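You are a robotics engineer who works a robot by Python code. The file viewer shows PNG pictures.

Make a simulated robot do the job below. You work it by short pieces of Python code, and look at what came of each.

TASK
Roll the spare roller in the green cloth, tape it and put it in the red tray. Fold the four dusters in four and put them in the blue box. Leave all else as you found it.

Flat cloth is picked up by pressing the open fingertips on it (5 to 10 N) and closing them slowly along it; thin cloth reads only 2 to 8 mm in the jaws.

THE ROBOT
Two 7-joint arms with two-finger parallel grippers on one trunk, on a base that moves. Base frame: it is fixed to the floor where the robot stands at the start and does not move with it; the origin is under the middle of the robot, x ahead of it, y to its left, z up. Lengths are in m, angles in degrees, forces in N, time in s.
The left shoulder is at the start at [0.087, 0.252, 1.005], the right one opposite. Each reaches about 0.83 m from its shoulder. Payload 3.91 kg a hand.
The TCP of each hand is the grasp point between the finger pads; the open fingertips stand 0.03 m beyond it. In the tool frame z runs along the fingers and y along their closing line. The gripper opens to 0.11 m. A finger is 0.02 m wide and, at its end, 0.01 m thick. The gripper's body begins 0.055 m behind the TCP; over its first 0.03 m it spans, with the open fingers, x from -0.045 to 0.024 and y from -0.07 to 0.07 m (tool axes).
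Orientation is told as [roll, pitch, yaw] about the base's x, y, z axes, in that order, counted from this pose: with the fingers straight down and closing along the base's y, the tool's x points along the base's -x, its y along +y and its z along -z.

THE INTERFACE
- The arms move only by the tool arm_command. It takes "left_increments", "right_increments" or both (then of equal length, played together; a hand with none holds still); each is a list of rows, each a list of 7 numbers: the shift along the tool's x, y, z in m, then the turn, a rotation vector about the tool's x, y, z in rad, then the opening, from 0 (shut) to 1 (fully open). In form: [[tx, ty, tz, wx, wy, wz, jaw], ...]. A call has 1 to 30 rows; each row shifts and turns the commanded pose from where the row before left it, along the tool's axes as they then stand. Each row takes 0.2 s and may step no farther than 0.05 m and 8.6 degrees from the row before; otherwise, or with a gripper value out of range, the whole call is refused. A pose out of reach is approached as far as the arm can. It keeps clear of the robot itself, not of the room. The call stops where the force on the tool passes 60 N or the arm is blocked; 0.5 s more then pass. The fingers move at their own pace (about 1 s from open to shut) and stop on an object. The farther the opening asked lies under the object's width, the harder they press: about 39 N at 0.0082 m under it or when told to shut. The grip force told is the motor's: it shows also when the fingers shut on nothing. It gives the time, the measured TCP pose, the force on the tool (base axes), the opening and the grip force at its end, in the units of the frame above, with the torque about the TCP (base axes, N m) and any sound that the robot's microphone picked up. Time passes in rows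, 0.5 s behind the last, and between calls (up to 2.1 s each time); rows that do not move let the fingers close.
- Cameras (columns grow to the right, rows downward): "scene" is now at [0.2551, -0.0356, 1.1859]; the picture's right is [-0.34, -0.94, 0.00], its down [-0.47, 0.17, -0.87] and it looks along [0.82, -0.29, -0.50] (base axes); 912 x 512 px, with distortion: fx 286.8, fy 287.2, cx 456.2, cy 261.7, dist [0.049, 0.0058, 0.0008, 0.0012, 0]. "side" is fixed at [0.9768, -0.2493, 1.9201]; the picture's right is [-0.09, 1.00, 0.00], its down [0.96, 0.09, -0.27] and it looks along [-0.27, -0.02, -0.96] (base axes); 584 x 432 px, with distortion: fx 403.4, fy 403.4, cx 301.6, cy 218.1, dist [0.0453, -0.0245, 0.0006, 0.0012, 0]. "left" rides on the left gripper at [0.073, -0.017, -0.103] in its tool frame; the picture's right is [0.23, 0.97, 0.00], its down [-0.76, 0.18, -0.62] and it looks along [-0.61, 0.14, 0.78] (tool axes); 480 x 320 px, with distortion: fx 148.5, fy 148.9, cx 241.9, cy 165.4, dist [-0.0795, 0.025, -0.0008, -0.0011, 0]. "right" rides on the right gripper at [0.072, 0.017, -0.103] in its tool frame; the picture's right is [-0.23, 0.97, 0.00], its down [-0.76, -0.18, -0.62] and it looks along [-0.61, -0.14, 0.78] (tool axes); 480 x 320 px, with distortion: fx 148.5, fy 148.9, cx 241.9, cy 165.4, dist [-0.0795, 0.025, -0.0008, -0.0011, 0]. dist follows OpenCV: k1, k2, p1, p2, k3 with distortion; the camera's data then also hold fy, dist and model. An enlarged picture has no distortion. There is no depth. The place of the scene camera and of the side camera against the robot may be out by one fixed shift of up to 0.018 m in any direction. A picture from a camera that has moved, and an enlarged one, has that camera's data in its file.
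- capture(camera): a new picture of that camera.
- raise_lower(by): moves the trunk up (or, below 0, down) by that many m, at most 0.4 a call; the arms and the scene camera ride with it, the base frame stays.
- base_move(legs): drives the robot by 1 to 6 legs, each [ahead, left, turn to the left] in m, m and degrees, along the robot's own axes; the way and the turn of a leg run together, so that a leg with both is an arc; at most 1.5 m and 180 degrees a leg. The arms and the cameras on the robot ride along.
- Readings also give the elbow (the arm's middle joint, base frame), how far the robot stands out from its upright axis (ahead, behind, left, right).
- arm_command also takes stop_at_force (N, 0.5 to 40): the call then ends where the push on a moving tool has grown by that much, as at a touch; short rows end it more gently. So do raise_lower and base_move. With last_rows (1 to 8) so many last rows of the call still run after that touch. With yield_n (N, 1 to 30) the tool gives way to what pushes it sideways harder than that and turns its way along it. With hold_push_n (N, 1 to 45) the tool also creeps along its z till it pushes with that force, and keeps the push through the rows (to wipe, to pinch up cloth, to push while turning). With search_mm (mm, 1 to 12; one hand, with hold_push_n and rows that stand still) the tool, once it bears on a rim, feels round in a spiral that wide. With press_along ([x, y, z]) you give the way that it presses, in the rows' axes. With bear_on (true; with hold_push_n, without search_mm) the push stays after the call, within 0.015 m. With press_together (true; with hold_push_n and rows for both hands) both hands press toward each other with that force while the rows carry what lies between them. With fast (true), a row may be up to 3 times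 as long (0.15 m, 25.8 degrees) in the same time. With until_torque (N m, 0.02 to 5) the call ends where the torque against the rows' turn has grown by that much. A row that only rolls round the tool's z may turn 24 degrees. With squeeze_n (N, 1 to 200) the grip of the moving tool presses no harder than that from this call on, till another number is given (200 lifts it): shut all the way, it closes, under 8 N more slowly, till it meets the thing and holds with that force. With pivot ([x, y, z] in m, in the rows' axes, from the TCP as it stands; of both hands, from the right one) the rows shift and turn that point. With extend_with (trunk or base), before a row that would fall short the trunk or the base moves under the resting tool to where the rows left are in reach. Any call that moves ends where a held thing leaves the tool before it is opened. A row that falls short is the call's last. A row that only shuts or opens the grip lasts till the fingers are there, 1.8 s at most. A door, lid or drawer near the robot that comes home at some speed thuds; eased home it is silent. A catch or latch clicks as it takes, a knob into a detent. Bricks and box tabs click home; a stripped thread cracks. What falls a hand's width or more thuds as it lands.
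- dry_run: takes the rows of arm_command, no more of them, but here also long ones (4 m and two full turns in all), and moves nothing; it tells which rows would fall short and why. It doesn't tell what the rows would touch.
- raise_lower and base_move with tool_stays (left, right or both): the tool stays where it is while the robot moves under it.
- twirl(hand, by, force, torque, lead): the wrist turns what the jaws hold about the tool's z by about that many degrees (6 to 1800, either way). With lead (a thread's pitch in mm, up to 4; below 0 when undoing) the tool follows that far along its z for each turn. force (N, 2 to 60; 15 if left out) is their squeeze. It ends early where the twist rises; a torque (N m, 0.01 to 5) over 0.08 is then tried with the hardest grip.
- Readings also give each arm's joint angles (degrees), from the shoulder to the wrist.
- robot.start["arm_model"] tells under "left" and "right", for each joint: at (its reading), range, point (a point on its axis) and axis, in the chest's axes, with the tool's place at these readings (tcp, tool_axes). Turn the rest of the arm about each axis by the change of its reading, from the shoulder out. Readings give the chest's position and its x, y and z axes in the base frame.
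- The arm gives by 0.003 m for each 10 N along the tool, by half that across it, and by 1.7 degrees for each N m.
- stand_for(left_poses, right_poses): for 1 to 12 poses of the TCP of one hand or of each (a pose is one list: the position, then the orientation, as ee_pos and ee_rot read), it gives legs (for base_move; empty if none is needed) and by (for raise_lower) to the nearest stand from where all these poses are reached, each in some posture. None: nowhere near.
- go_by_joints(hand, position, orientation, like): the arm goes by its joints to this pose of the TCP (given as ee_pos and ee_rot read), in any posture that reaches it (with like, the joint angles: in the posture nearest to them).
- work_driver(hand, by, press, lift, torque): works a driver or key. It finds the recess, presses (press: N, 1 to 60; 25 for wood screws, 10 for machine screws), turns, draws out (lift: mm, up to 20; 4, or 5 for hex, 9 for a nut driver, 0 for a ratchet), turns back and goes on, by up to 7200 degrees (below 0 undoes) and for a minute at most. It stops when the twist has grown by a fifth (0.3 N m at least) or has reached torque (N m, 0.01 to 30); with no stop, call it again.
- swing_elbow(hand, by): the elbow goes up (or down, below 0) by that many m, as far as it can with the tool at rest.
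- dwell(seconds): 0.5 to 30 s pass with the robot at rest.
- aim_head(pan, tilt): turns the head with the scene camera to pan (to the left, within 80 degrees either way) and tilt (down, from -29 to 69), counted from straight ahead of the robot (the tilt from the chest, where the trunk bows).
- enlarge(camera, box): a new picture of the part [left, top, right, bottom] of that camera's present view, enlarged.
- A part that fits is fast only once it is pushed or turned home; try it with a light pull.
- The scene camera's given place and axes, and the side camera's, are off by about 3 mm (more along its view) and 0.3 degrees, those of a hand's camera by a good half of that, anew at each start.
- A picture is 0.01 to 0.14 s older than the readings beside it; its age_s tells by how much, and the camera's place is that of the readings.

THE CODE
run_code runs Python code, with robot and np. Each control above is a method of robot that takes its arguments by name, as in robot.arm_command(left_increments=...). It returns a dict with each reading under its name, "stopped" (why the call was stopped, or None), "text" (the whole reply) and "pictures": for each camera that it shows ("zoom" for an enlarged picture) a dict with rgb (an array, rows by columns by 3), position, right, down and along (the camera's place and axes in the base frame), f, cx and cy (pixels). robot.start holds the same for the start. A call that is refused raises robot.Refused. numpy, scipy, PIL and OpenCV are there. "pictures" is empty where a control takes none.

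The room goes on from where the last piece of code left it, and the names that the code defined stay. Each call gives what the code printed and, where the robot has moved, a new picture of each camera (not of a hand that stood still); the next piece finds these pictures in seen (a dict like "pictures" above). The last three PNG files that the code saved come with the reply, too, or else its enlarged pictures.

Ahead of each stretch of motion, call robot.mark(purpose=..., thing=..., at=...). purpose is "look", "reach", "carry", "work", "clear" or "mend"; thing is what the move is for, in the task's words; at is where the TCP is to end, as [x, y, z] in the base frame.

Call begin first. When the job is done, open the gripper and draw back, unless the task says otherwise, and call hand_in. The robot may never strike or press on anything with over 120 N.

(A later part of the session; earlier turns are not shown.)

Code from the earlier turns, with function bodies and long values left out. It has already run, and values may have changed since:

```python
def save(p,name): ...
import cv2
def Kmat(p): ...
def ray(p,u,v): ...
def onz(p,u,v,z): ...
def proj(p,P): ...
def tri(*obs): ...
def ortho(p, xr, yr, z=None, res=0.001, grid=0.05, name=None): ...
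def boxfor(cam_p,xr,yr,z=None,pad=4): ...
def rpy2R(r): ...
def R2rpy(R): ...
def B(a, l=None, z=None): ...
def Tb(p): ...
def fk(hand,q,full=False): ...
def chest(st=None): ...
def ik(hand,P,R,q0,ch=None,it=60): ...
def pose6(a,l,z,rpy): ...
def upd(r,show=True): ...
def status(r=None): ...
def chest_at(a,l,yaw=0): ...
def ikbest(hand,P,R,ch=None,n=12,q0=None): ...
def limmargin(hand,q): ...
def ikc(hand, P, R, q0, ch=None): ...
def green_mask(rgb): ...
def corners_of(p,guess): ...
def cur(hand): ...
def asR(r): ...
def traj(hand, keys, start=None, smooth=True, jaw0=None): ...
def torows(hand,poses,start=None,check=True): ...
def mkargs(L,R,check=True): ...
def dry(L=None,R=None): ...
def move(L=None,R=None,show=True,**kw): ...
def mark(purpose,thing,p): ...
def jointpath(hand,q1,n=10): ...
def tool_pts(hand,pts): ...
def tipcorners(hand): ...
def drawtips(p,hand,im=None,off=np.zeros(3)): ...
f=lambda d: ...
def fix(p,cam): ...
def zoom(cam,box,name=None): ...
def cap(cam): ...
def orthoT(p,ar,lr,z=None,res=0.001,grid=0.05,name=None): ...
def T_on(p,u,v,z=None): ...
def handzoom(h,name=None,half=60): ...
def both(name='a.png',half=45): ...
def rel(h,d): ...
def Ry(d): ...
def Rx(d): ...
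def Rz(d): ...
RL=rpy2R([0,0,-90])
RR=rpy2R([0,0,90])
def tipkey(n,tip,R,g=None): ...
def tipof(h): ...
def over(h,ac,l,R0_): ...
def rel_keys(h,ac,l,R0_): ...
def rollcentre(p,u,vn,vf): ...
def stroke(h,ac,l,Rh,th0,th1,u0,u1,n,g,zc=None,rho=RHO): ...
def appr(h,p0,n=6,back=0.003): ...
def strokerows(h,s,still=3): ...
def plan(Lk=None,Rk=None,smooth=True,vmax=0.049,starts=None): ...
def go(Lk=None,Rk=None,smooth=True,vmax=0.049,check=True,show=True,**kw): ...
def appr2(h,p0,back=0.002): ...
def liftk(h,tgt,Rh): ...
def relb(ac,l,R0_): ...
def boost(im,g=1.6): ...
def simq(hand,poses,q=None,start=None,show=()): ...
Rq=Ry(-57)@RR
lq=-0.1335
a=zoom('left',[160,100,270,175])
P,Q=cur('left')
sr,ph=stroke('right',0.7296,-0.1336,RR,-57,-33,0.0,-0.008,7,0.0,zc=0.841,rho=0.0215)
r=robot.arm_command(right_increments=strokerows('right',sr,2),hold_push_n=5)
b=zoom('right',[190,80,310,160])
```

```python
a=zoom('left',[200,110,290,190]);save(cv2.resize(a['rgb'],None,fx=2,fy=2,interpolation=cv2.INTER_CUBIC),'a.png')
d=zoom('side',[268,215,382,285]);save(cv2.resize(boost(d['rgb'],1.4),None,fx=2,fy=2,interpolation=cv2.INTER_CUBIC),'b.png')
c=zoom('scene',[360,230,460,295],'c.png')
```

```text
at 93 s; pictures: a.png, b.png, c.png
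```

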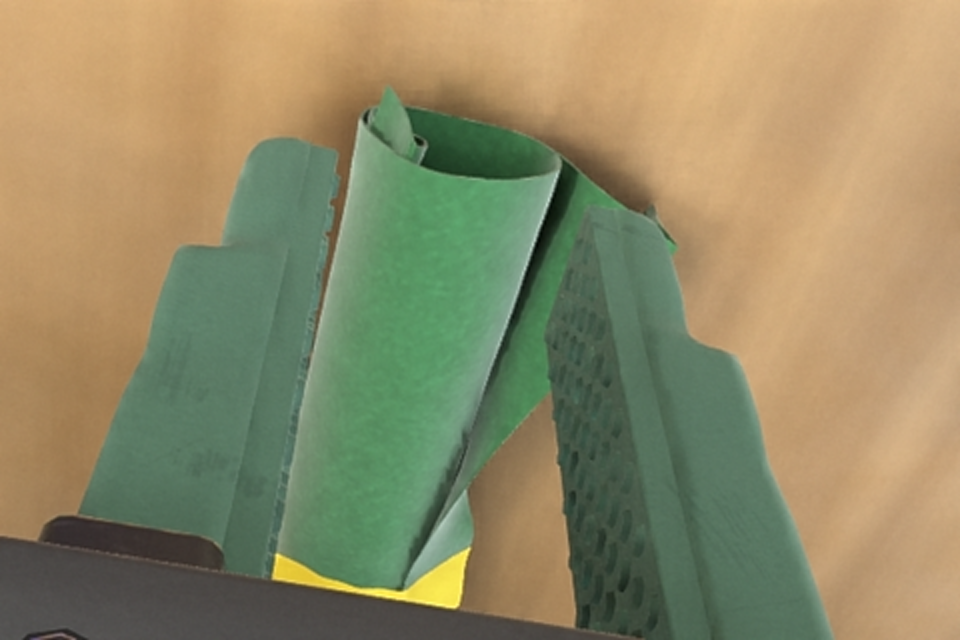

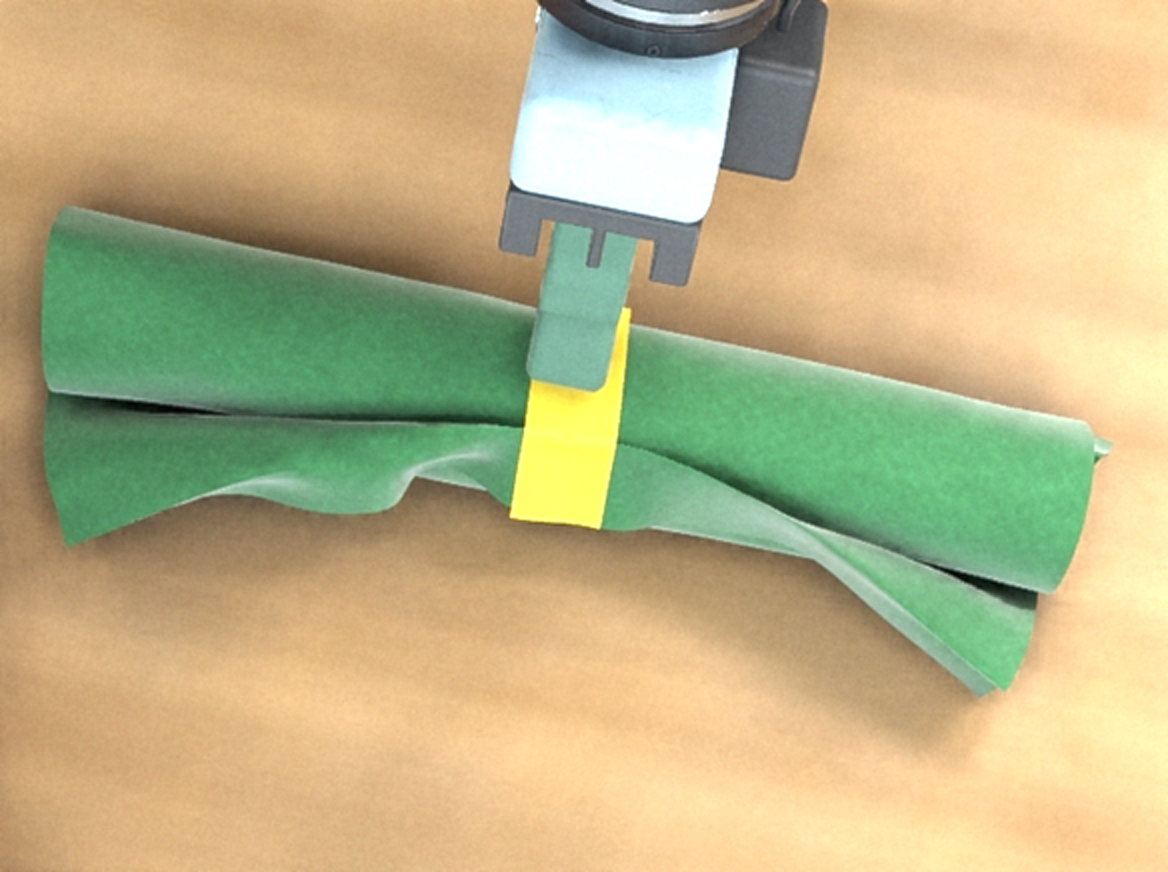

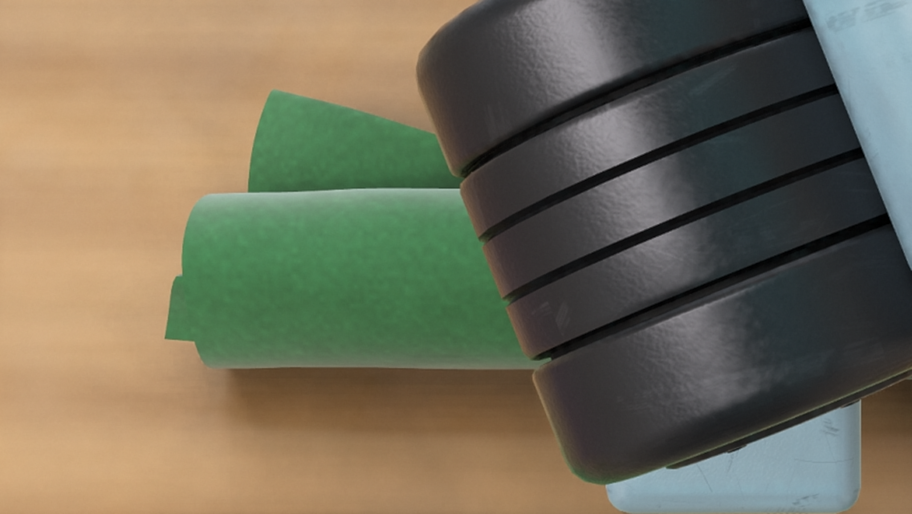

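```python
print(rollcentre(c,380,367,188))
ac=0.7485
sr,ph=stroke('right',ac,-0.1336,RR,20,-35,-0.011,0.012,14,0.011,zc=0.842,rho=0.022);print(ph)
mark('mend','green cloth',sr[-1][0])
P0,Q0=cur('right');P,Q,j=sr[0]
go(None,[(2,P0-0.012*Q0[:,2]+np.array([0.004,0,0.003]),Ry(-22)@RR,0.003),(5,P-0.016*Q[:,2],Q,0.011),(1,P-0.008*Q[:,2],Q,0.011)])
go(None,[(4,P+0.004*Q[:,2],Q,0.011)],stop_at_force=3);print(tipof('right'),P)
b=zoom('right',[170,70,310,165]);save(cv2.resize(b['rgb'],None,fx=1.5,fy=1.5,interpolation=cv2.INTER_CUBIC),'a.png');c=zoom('scene',[360,215,540,315],'c.png')
```

```text
(np.float64(0.747320072032065), np.float64(-0.04063486577456675), np.float64(0.022644799668453723))
-114.90013312731335
t=95.6 stopped=None
 L T[0.7442 0.04   0.9865] rpyT[ -0.3  -0.3 -90. ] F[ 0.  -0.2  0. ] gap 0.0298 grip 0 q[115  41 -89 104  92 -91 -27]
 R T[ 0.7794 -0.134   0.8946] rpyT[20.1 -0.1 89.7] F[ 0.5 -0.4 -0.3] gap 0.0109 grip 0 q[109  -2 -99  50 107 -92 -38]
  >> right joints allow a turn about the tool's z of: [220.0, -130.0]
t=97.0 stopped=stopped in row 4 (right hand): the force on the tool changed by as much as was asked; the commanded pose now lies on the row's line, as far along as the tool got
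 L T[0.7439 0.04   0.9861] rpyT[ -0.3  -0.3 -90. ] F[-0.2 -0.2  0. ] gap 0.0298 grip 0 q[115  41 -89 104  92 -91 -27]
 R T[ 0.7764 -0.1333  0.8866] rpyT[20.1 -0.1 90.1] F[ 0.3 -0.5  0.5] gap 0.0109 grip 0 q[ 109   -2 -101   50  108  -91  -39]
  >> right joints allow a turn about the tool's z of: [220.0, -130.0] | stopped in row 4 (right hand): the force on the tool changed by as much as was asked; the commanded pose now lies on the row's line, as far along as the tool got
[ 0.7661 -0.1333  0.8584] [ 0.7766 -0.1336  0.8871]
at 97 s; pictures: scene, right, side, a.png, c.png
```

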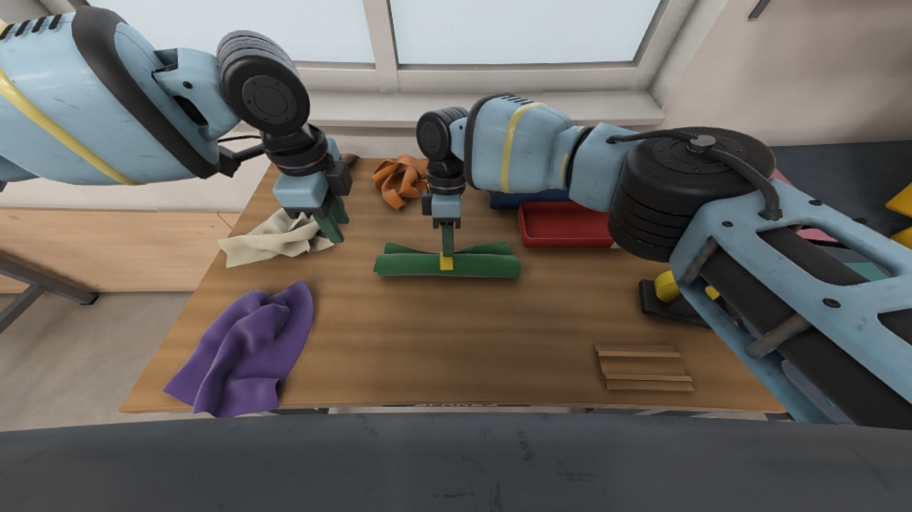

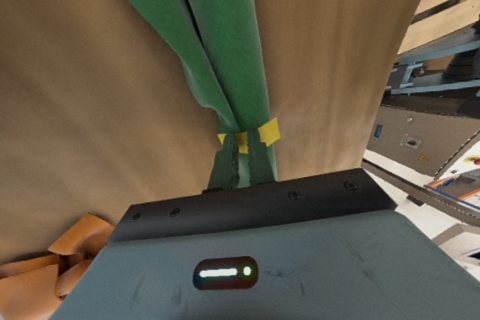

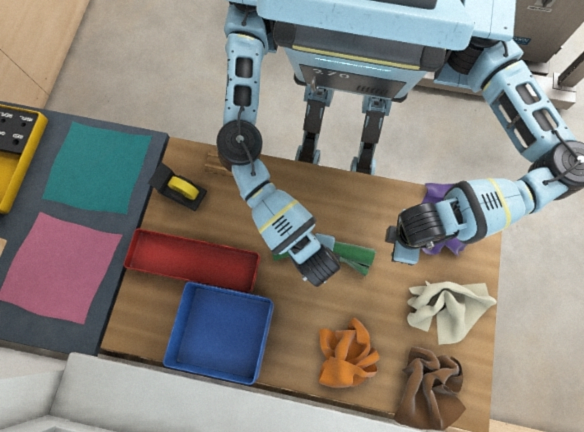

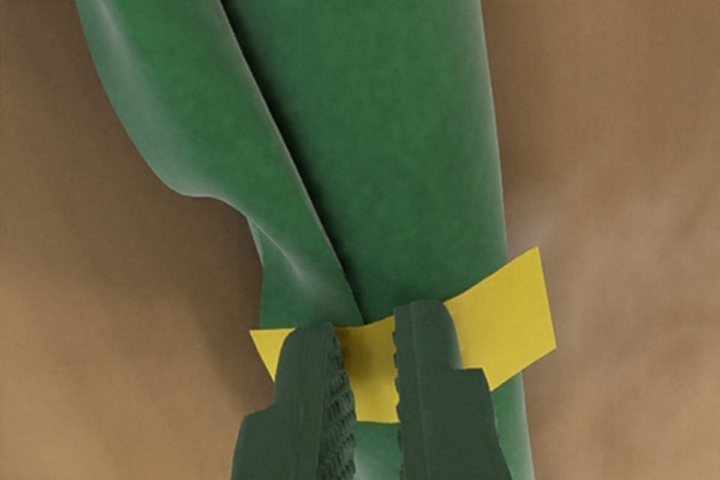

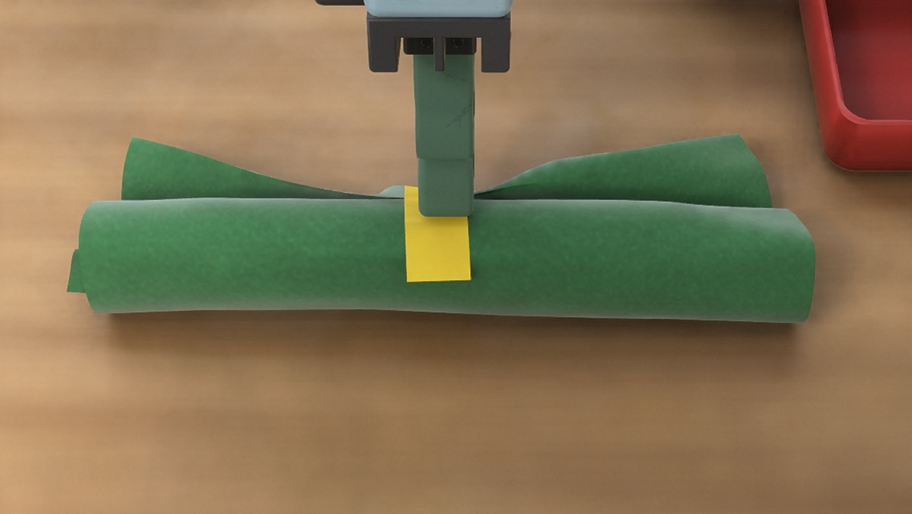

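```python
mark('work','tape',cur('right')[0])
move(None,traj('right',[(7,None,None,None)]),hold_push_n=10);print(tipof('right'))
P0,Q0=cur('right')
go(None,[(2,P0-0.012*Q0[:,2],Q0,0.011),tipkey(2,[0.745,-0.1325,0.880],Ry(8)@RR,0.011)])
b=zoom('right',[190,85,310,165]);a=zoom('left',[200,140,280,195]);save(cv2.resize(np.hstack([a['rgb'][:320],b['rgb'][:320]]),None,fx=1.5,fy=1.5,interpolation=cv2.INTER_CUBIC),'a.png');c=zoom('scene',[390,225,510,295],'c.png')
```

```text
t=98.5 stopped=None
 L T[0.7436 0.0401 0.9863] rpyT[ -0.3  -0.3 -90. ] F[ 0.  -0.1  0. ] gap 0.0298 grip 0 q[115  41 -89 104  92 -91 -27]
 R T[ 0.7753 -0.1331  0.8862] rpyT[20.2  0.1 90. ] F[ 2.  -1.2 10.2] gap 0.0112 grip 1 q[ 108   -2 -101   50  108  -91  -38]
  >> left_mean force: [-0.05, -0.14, 0.04] | right_mean force: [1.86, -0.91, 9.02] | right joints allow a turn about the tool's z of: [220.0, -130.0]
[ 0.7649 -0.1332  0.858 ]
t=99.8 stopped=None
 L T[0.7439 0.0402 0.9865] rpyT[ -0.3  -0.3 -90. ] F[-0.1  0.  -0.1] gap 0.0298 grip 0 q[115  41 -89 104  92 -91 -27]
 R T[ 0.7486 -0.1332  0.9054] rpyT[ 7.7 -0.1 89.9] F[ 0.  -0.4 -0.1] gap 0.0109 grip 0 q[ 114    6 -102   76  100  -81  -22]
  >> right joints allow a turn about the tool's z of: [200.0, -150.0]
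at 100 s; pictures: scene, right, side, a.png, c.png
```

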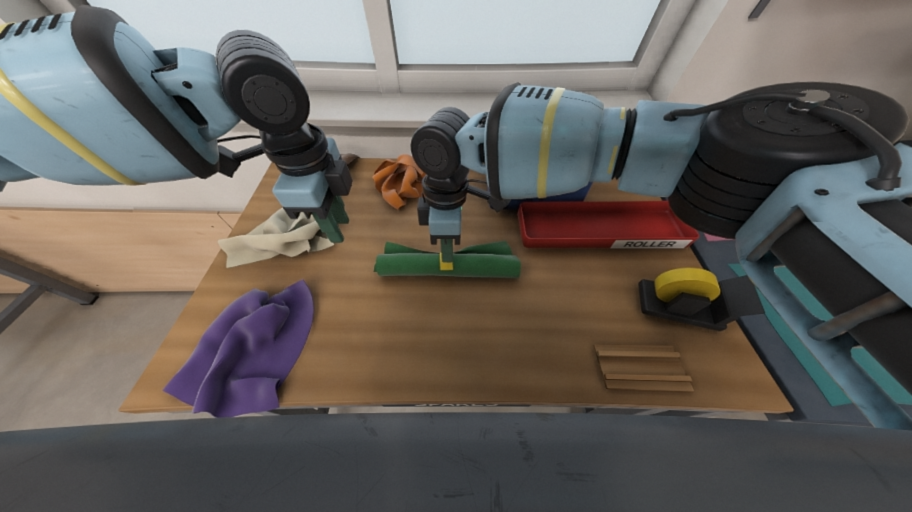

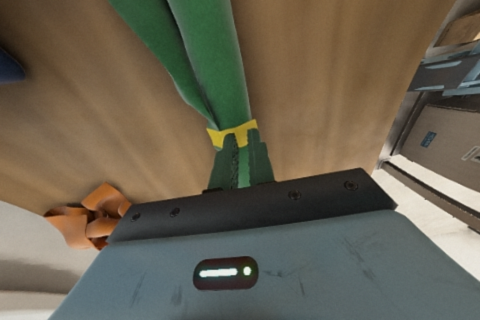

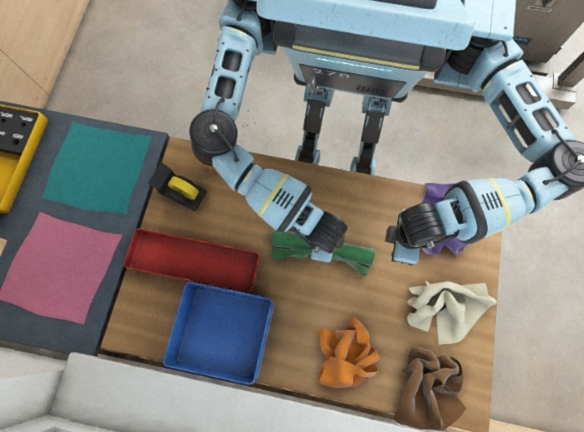

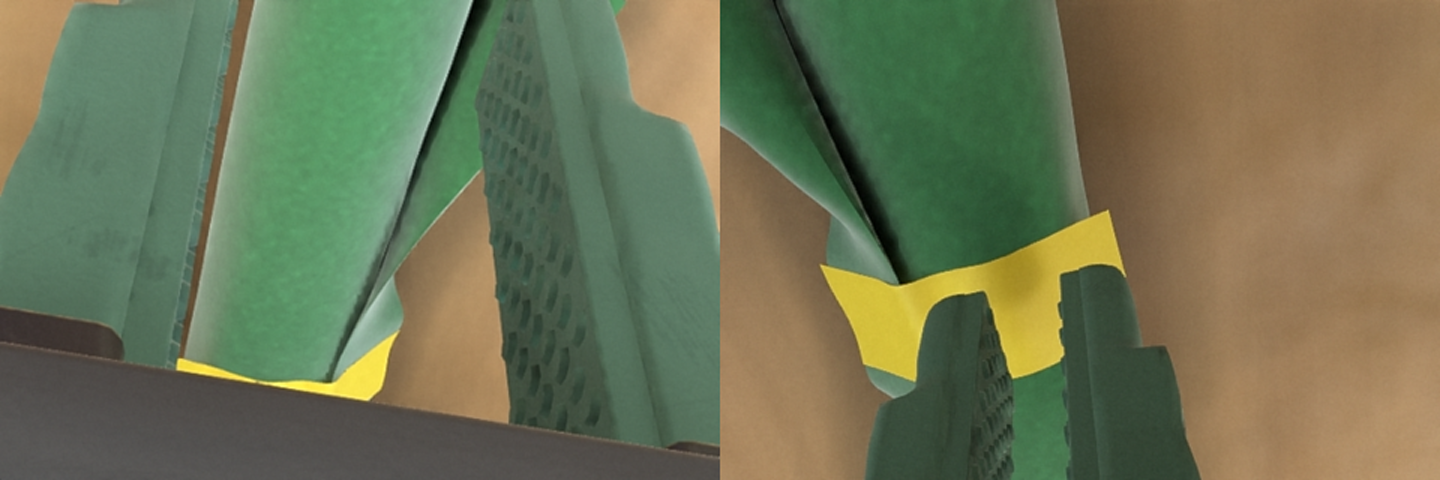

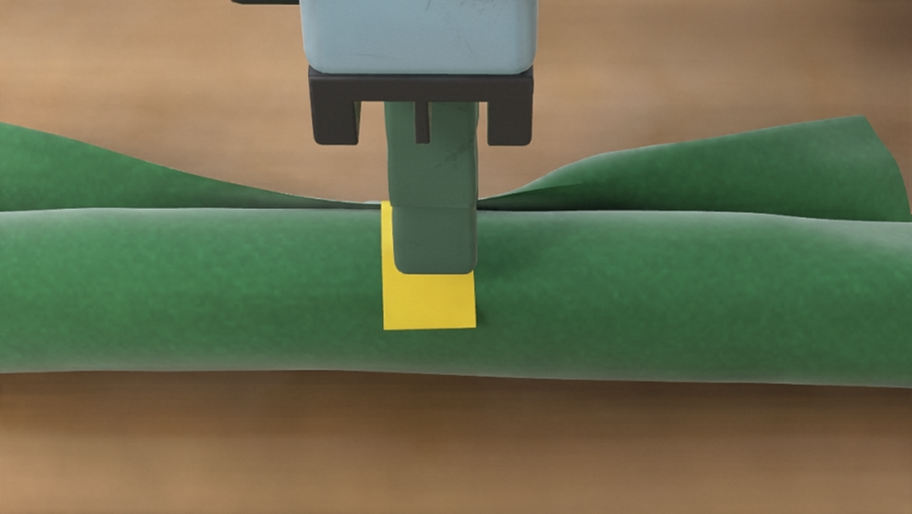

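```python
print(rollcentre(c,300,370,208),rollcentre(c,620,380,212))
def handat(C,th,p,h,g,n):
    R=Ry(th)@RR;t=np.radians(th)
    return tipkey(n,np.array(C)+p*np.array([np.cos(t),0,-np.sin(t)])+h*np.array([np.sin(t),0,np.cos(t)]),R,g)
C0=[0.7485,-0.1325,0.843]
ks=[handat(C0,8,0.023,0.034,0.062,3),handat(C0,8,0.014,0.019,0.062,2),handat(C0,8,0.008,0.008,0.062,2),handat(C0,8,0.0065,-0.005,0.062,2)]
mark('work','tape',ks[-1][1])
go(None,ks)
b=zoom('right',[170,85,310,175]);save(cv2.resize(b['rgb'],None,fx=1.5,fy=1.5,interpolation=cv2.INTER_CUBIC),'a.png')
```

```text
(np.float64(0.749378058809931), np.float64(-0.09702264439300494), np.float64(0.022177035244147644)) (np.float64(0.7471904514455738), np.float64(-0.18462680431468692), np.float64(0.022943095791827548))
t=101.9 stopped=None
 L T[0.7441 0.0403 0.9863] rpyT[ -0.3  -0.3 -90. ] F[0.  0.  0.1] gap 0.0298 grip 0 q[115  41 -89 104  92 -91 -27]
 R T[ 0.7579 -0.1322  0.8661] rpyT[ 8.3  0.3 89.9] F[ 0.3 -0.2 -0.2] gap 0.0618 grip 0 q[ 110    4 -104   70   98  -79  -25]
  >> right joints allow a turn about the tool's z of: [200.0, -140.0]
at 103 s; pictures: scene, right, side, a.png
```

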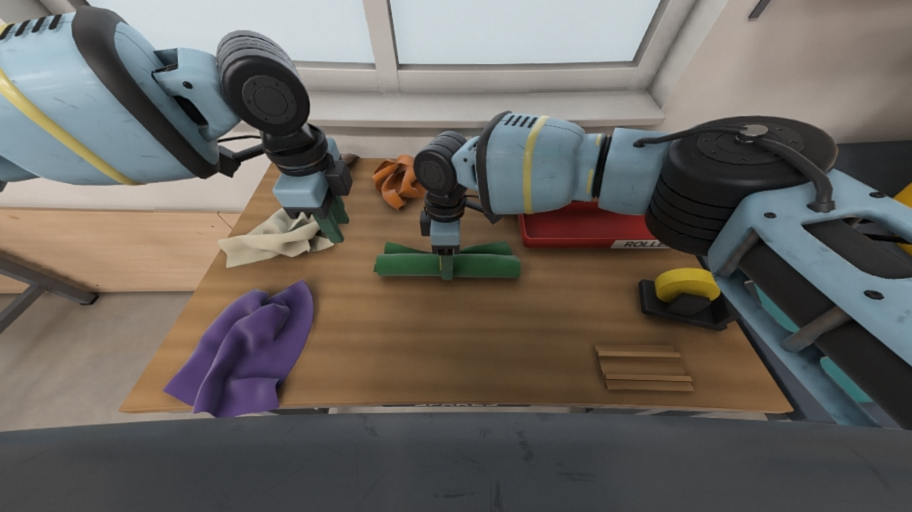

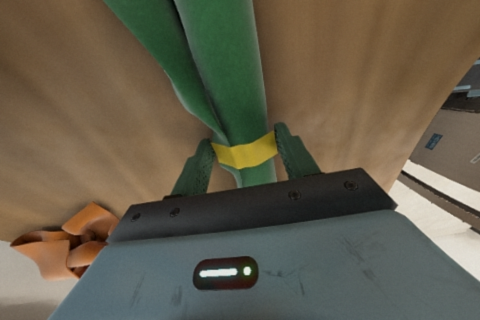

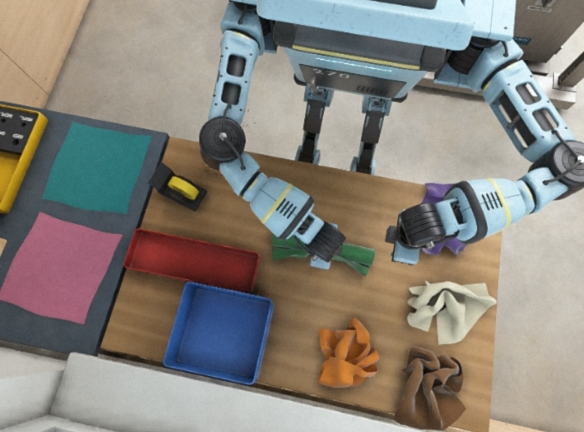

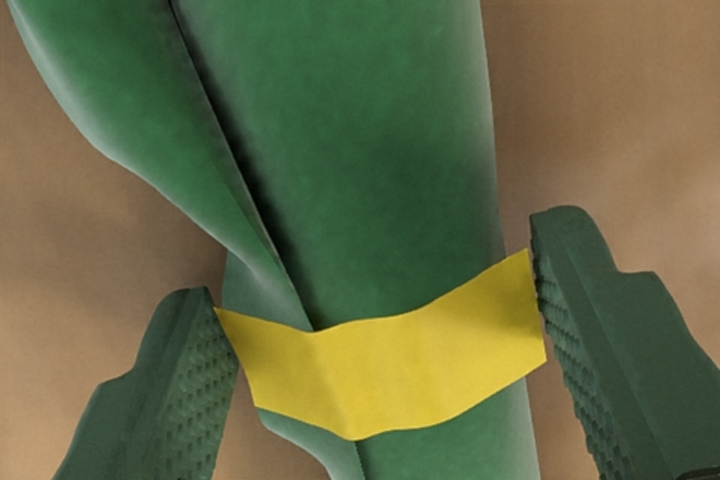

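```python
sr,ph=stroke('right',0.7485,-0.1325,RR,-28,-42,0.007,-0.010,9,0.004,zc=0.8425,rho=0.0215);print(ph)
P,Q,j=sr[0];mark('mend','tape',sr[-1][0])
go(None,[handat(C0,6,0.002,0.036,0.066,3),handat(C0,-8,0.0,0.040,0.02,3),(3,P-0.012*Q[:,2]+np.array([0.003,0,0.003]),Q,0.004),(1,P-0.006*Q[:,2],Q,0.004)])
go(None,[(4,P+0.008*Q[:,2],Q,0.004)],stop_at_force=4);print(cur('right')[0],P)
b=zoom('right',[180,85,310,170]);save(cv2.resize(b['rgb'],None,fx=1.5,fy=1.5,interpolation=cv2.INTER_CUBIC),'a.png')
```

```text
31.30363961499533
t=105.1 stopped=None
 L T[0.7441 0.0402 0.9862] rpyT[ -0.3  -0.3 -90. ] F[-0.2  0.  -0.2] gap 0.0298 grip 0 q[115  41 -89 104  92 -91 -27]
 R T[ 0.7158 -0.1326  0.8906] rpyT[-28.1  -0.2  90.2] F[-0.1 -0.1  0.7] gap 0.0035 grip 0 q[ 120    7 -115  107   60  -72   20]
  >> right joints allow a turn about the tool's z of: [220.0, -170.0]
t=107.5 stopped=stopped in row 4 (right hand): the force on the tool changed by as much as was asked; the commanded pose now lies on the row's line, as far along as the tool got
 L T[0.7439 0.0403 0.9863] rpyT[ -0.3  -0.3 -90. ] F[-0.2 -0.1 -0.1] gap 0.0298 grip 0 q[115  41 -89 104  92 -91 -27]
 R T[ 0.7196 -0.1323  0.8822] rpyT[-28.   -0.2  90.2] F[-0.5  0.1  0.5] gap 0.0035 grip 0 q[ 119    7 -116  106   59  -71   19]
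  >> right joints allow a turn about the tool's z of: [220.0, -170.0] | stopped in row 4 (right hand): the force on the tool changed by as much as was asked; the commanded pose now lies on the row's line, as far along as the tool got
[ 0.7196 -0.1323  0.8822] [ 0.7181 -0.1325  0.8847]
at 109 s; pictures: scene, right, side, a.png
```

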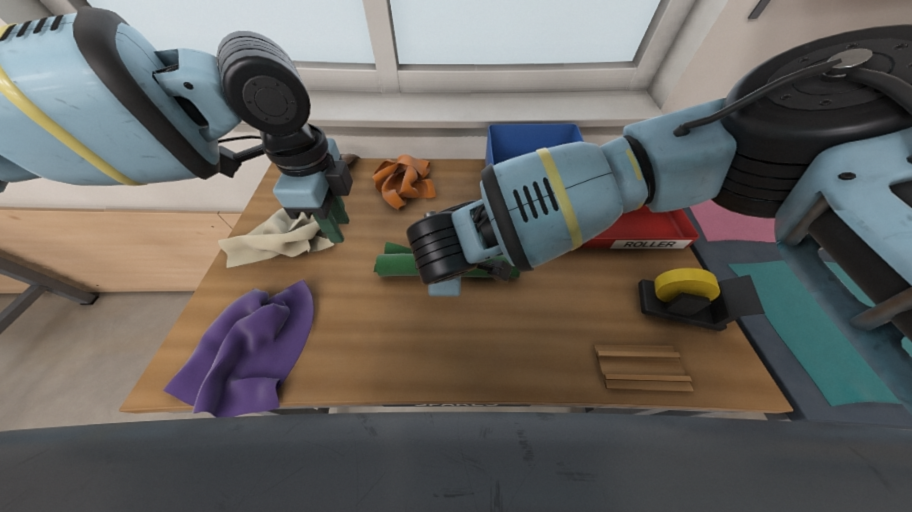

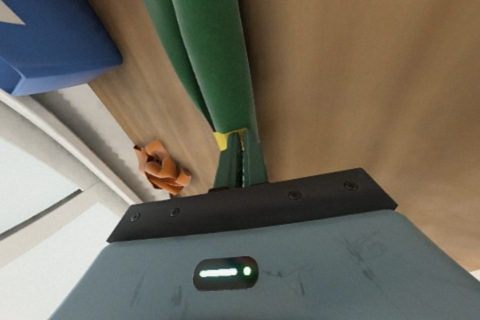

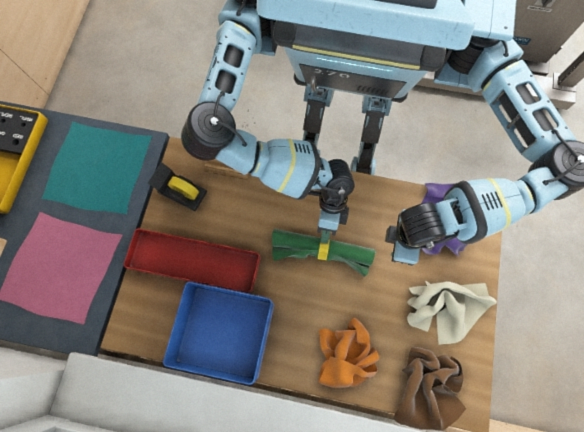

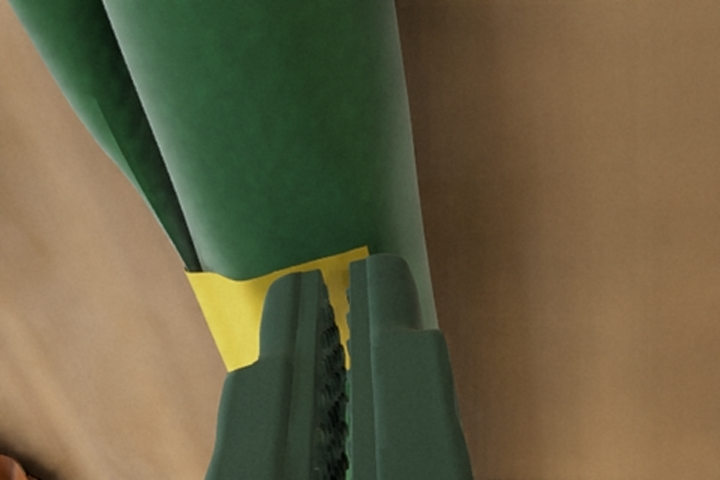

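```python
sr,ph=stroke('right',0.7485,-0.1325,RR,-28,-38,0.007,-0.006,9,0.004,zc=0.8425,rho=0.0215);print(ph)
rows=strokerows('right',sr,5);rows+= [[0,0,0,0,0,0,rows[-1][6]]]*3
r=robot.arm_command(right_increments=rows,hold_push_n=8);upd(r);print(r.get('right_mean force'))
b=zoom('right',[180,85,310,170]);save(cv2.resize(b['rgb'],None,fx=1.5,fy=1.5,interpolation=cv2.INTER_CUBIC),'a.png');d=zoom('side',[265,215,385,290],'c.png')
```

```text
24.643959705584663
t=115.4 stopped=None
 L T[0.7435 0.0402 0.9866] rpyT[ -0.3  -0.3 -90. ] F[ 0.   0.  -0.1] gap 0.0298 grip 0 q[115  41 -89 104  92 -91 -27]
 R T[ 0.7336 -0.1324  0.8824] rpyT[-38.3  -0.2  90.1] F[-2.9 -0.4  7.2] gap 0.0035 grip 0 q[ 119    5 -118  107   47  -75   27]
[-2.53, -0.2, 6.3]
at 116 s; pictures: scene, right, side, a.png, c.png
```

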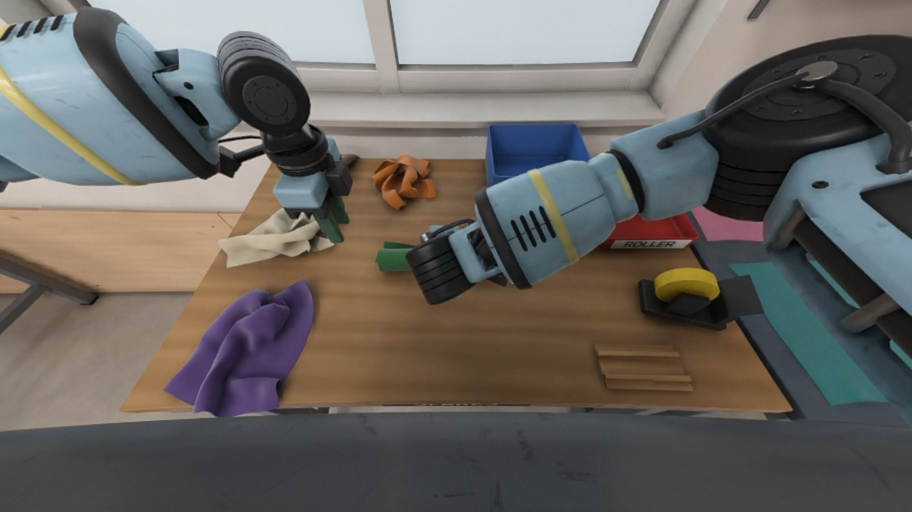

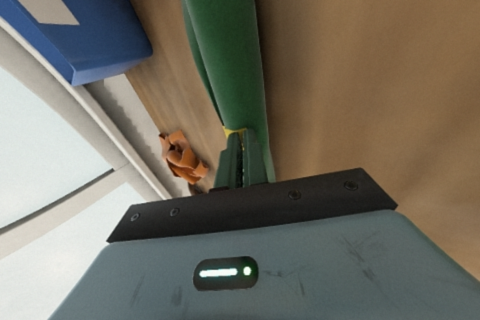

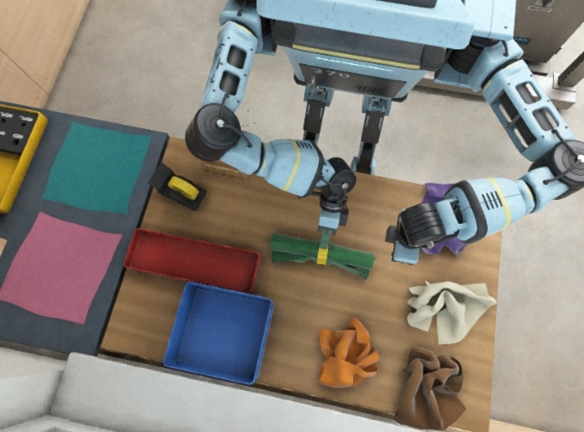

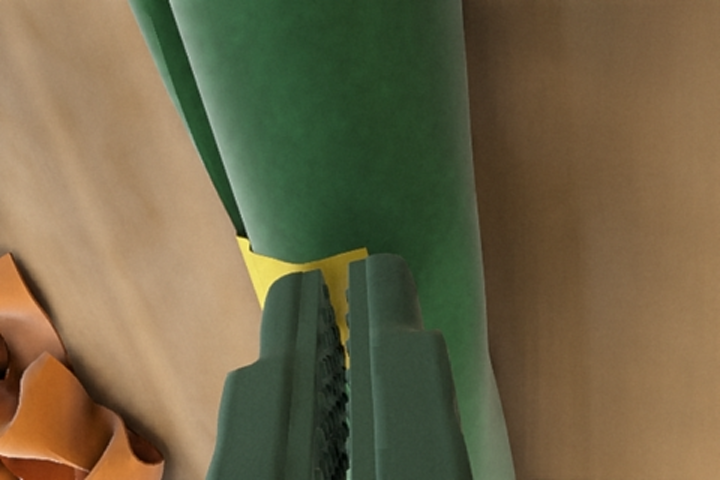

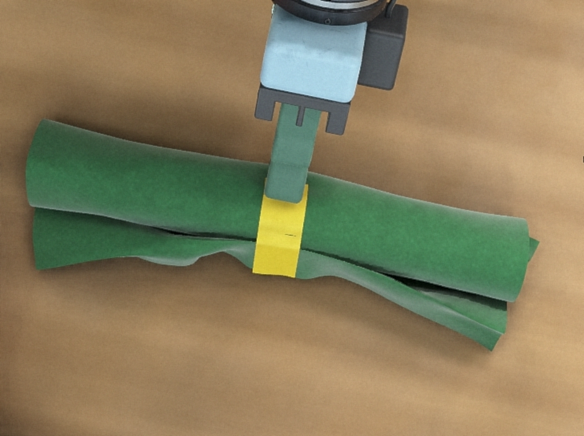

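```python
c=zoom('scene',[360,215,540,315]);t=tipof('right');print(t)
ac=t[0]+0.0215*np.sin(np.radians(38))-0.006*np.cos(np.radians(38));print(ac)
ac=0.7605
sr,ph=stroke('right',ac,-0.1325,RR,18,-34,-0.011,0.012,14,0.011,zc=0.842,rho=0.022);print(ph)
mark('mend','green cloth',sr[-1][0])
P0,Q0=cur('right');P,Q,j=sr[0]
go(None,[(2,P0-0.012*Q0[:,2]+np.array([0.004,0,0.003]),Ry(-26)@RR,0.004),(6,P-0.016*Q[:,2],Q,0.011),(1,P-0.006*Q[:,2],Q,0.011)])
go(None,[(3,P+0.006*Q[:,2],Q,0.011)],stop_at_force=3);print(cur('right')[0],P)
b=zoom('right',[170,70,310,165]);save(cv2.resize(b['rgb'],None,fx=1.5,fy=1.5,interpolation=cv2.INTER_CUBIC),'a.png');c=zoom('scene',[360,215,540,315],'c.png')
```

```text
[ 0.7522 -0.1323  0.8589]
0.7606610025495136
-111.90013312731334
t=117.9 stopped=None
 L T[0.744  0.04   0.9865] rpyT[ -0.3  -0.3 -90. ] F[ 0.   0.  -0.1] gap 0.0298 grip 0 q[115  41 -89 104  92 -91 -27]
 R T[ 0.7895 -0.1335  0.8907] rpyT[18.1  0.2 90.1] F[ 0.3  0.  -0.5] gap 0.0112 grip 0 q[ 109   -4 -100   47  107  -91  -40]
  >> right joints allow a turn about the tool's z of: [220.0, -130.0]
t=119.1 stopped=stopped in row 3 (right hand): the force on the tool changed by as much as was asked; the commanded pose now lies on the row's line, as far along as the tool got
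 L T[0.744  0.0403 0.9863] rpyT[ -0.3  -0.3 -90. ] F[-0.1 -0.1  0.1] gap 0.0298 grip 0 q[115  41 -89 104  92 -91 -27]
 R T[ 0.7884 -0.1325  0.8874] rpyT[18.   0.2 90.1] F[ 0.1 -0.6 -0.1] gap 0.0112 grip 0 q[ 108   -4 -100   47  106  -91  -40]
  >> right joints allow a turn about the tool's z of: [220.0, -130.0] | stopped in row 3 (right hand): the force on the tool changed by as much as was asked; the commanded pose now lies on the row's line, as far along as the tool got
[ 0.7884 -0.1325  0.8874] [ 0.787  -0.1325  0.8881]
at 119 s; pictures: scene, right, side, a.png, c.png
```

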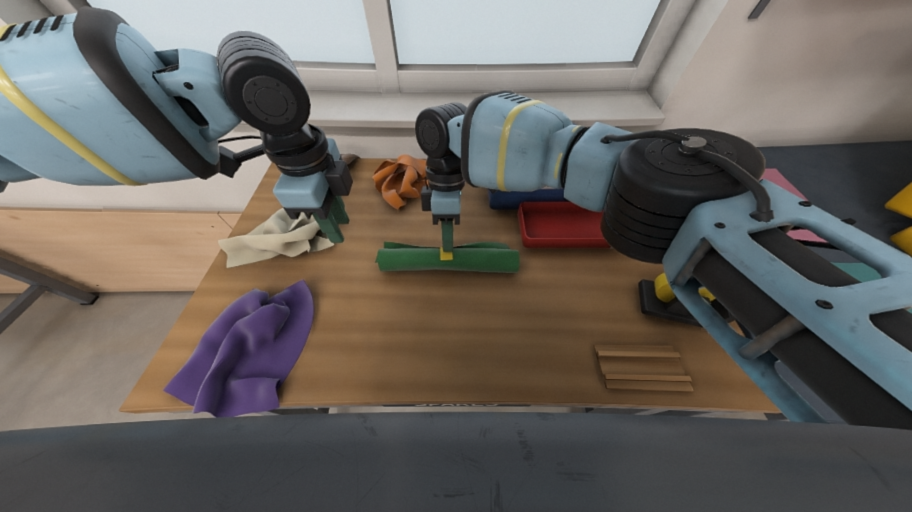

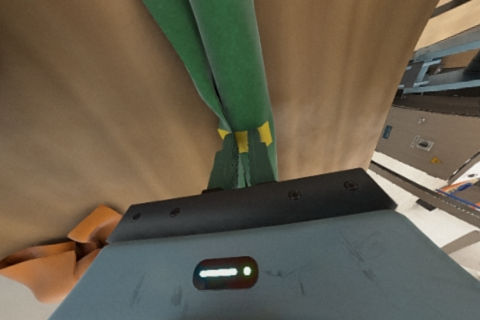

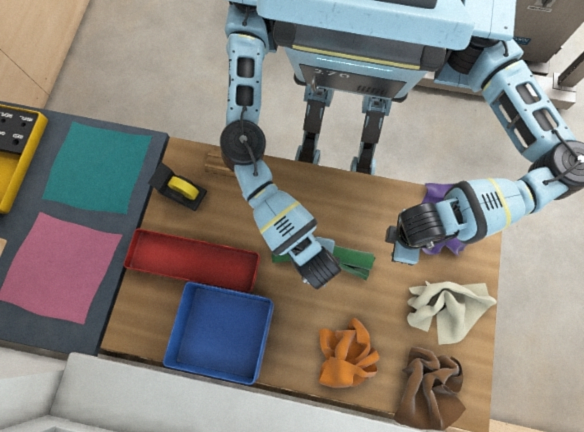

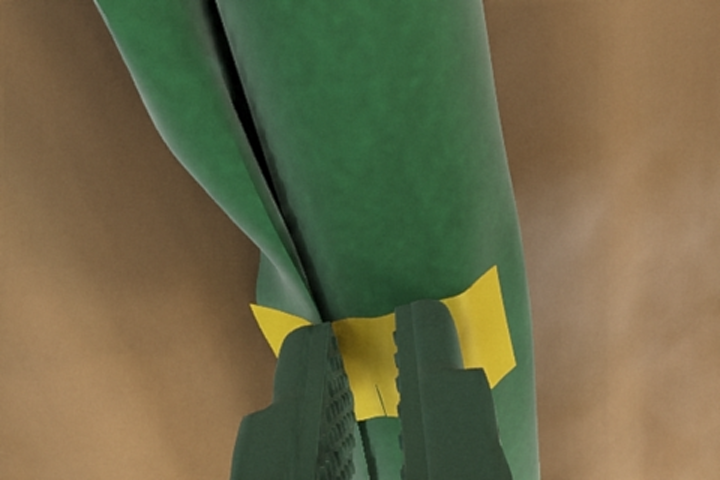

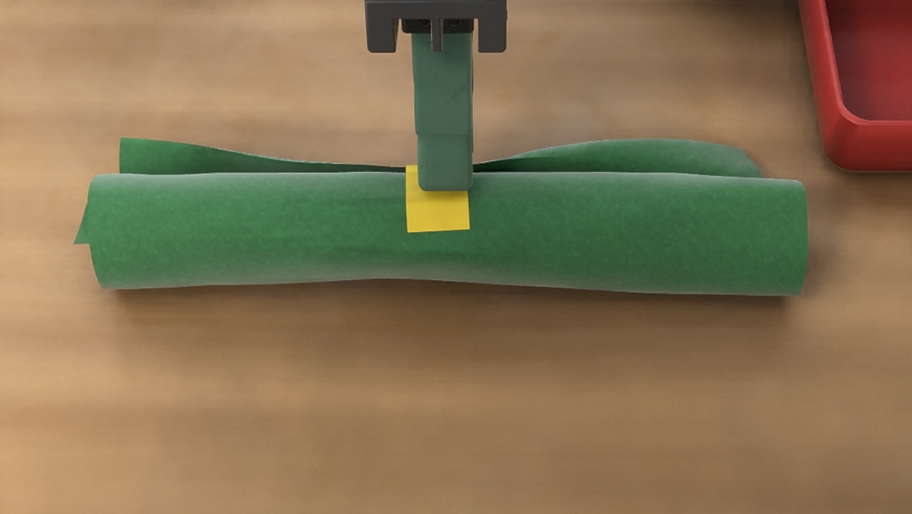

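```python
r=robot.arm_command(right_increments=strokerows('right',sr,3),hold_push_n=6);upd(r);print(tipof('right'),sr[-1][0])
b=zoom('right',[150,0,330,165]);save(cv2.resize(b['rgb'],None,fx=1.5,fy=1.5,interpolation=cv2.INTER_CUBIC),'a.png');d=zoom('side',[265,200,385,280]);save(cv2.resize(boost(d['rgb'],1.4),None,fx=1.6,fy=1.6,interpolation=cv2.INTER_CUBIC),'b.png')
a=zoom('left',[180,110,290,190]);save(cv2.resize(a['rgb'],None,fx=1.5,fy=1.5,interpolation=cv2.INTER_CUBIC),'c.png')
```

```text
t=122.9 stopped=None
 L T[0.7433 0.0403 0.9867] rpyT[ -0.3  -0.3 -90. ] F[-0.1  0.1  0. ] gap 0.0298 grip 0 q[115  41 -89 104  92 -91 -27]
 R T[ 0.6784 -0.1318  0.8739] rpyT[-34.2   0.   89.8] F[-2.6 -0.2  9.2] gap 0.0118 grip 2 q[ 116    5 -116  114   49  -81   30]
[ 0.6952 -0.1318  0.8491] [ 0.6785 -0.1325  0.8784]
at 123 s; pictures: scene, right, side, a.png, b.png, c.png
```

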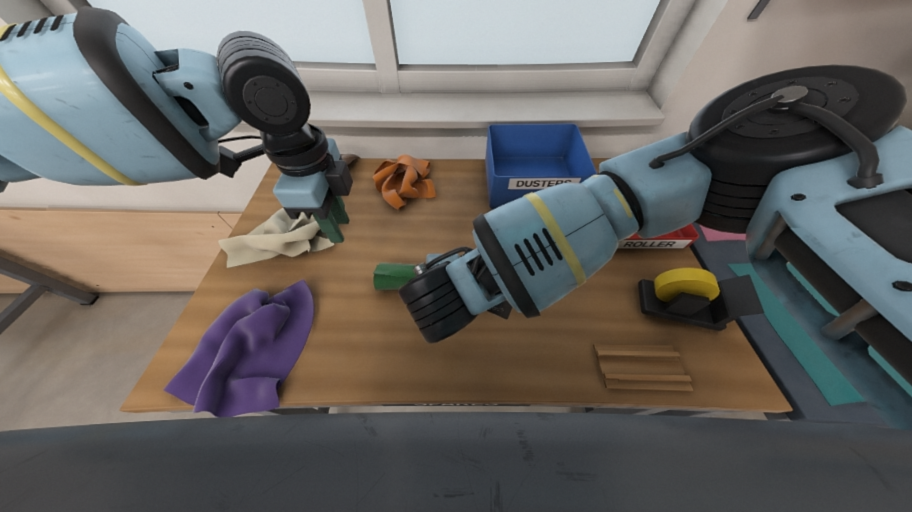

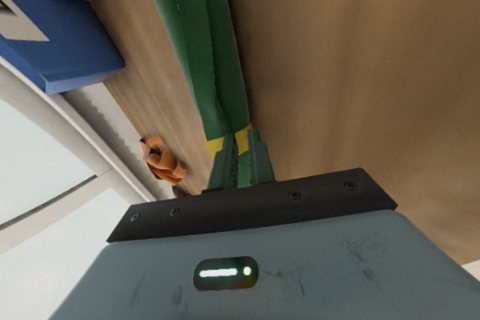

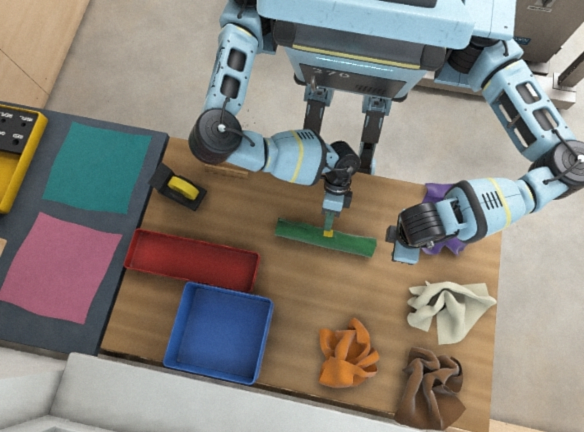

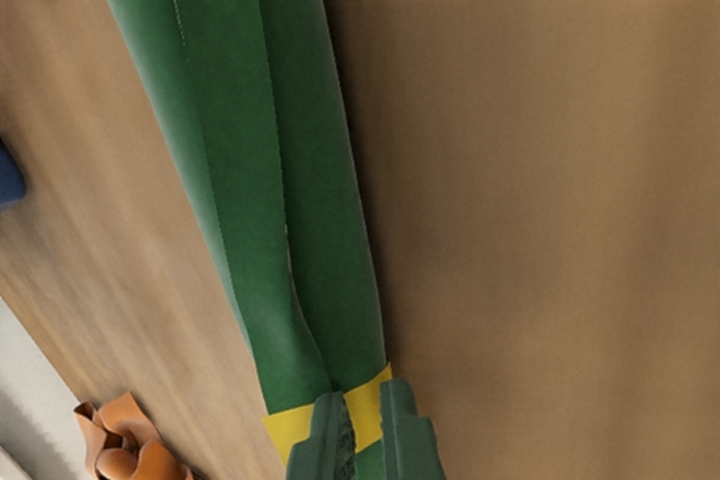

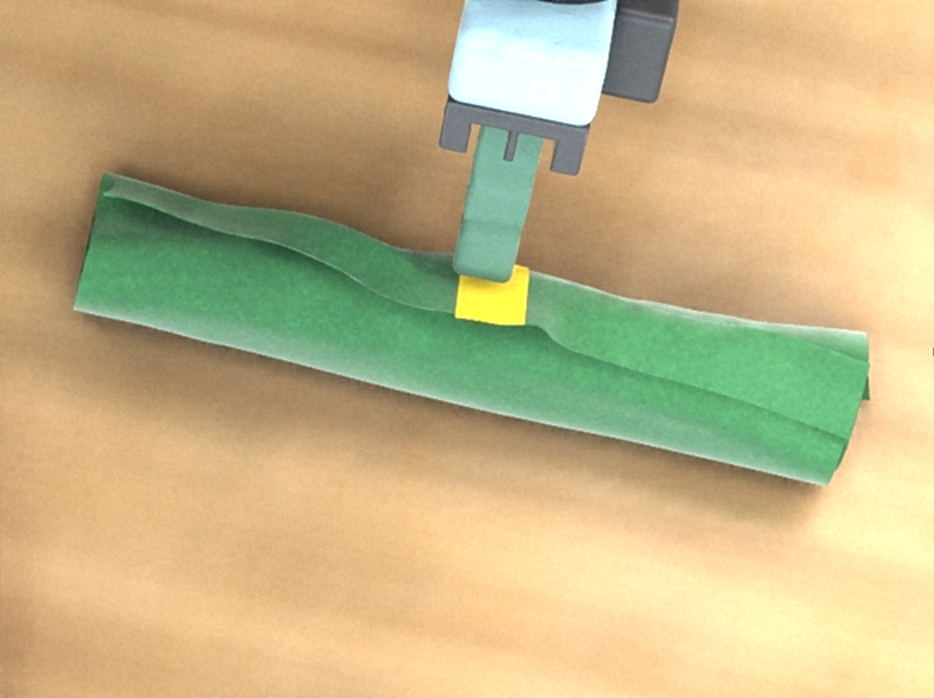

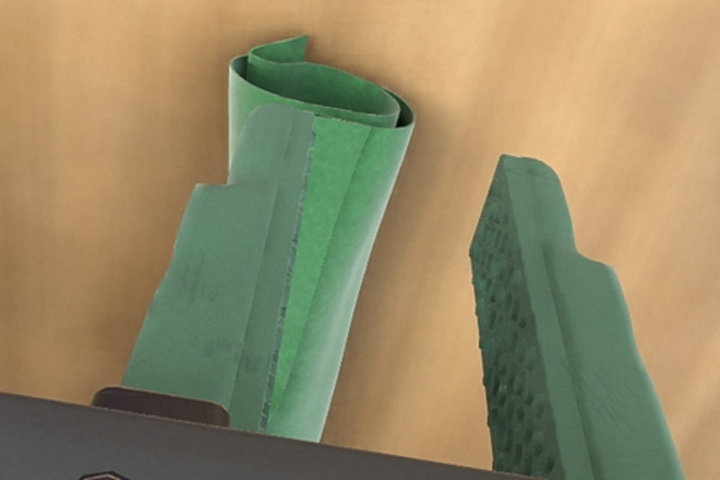

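```python
zt=zoom('side',[110,215,290,395])
a=orthoT(zt,(0.76,1.16),(-0.70,-0.20),0.852,0.0006,0.02,'a.png');b=orthoT(zt,(0.76,1.16),(-0.70,-0.20),0.921,0.0006,0.02,'b.png')
d=zoom('side',[265,200,385,280]);orthoT(d,(0.66,0.78),(-0.3,0.04),0.843,0.0003,0.02,'c.png');
```

```text
at 123 s; pictures: a.png, b.png, c.png
```

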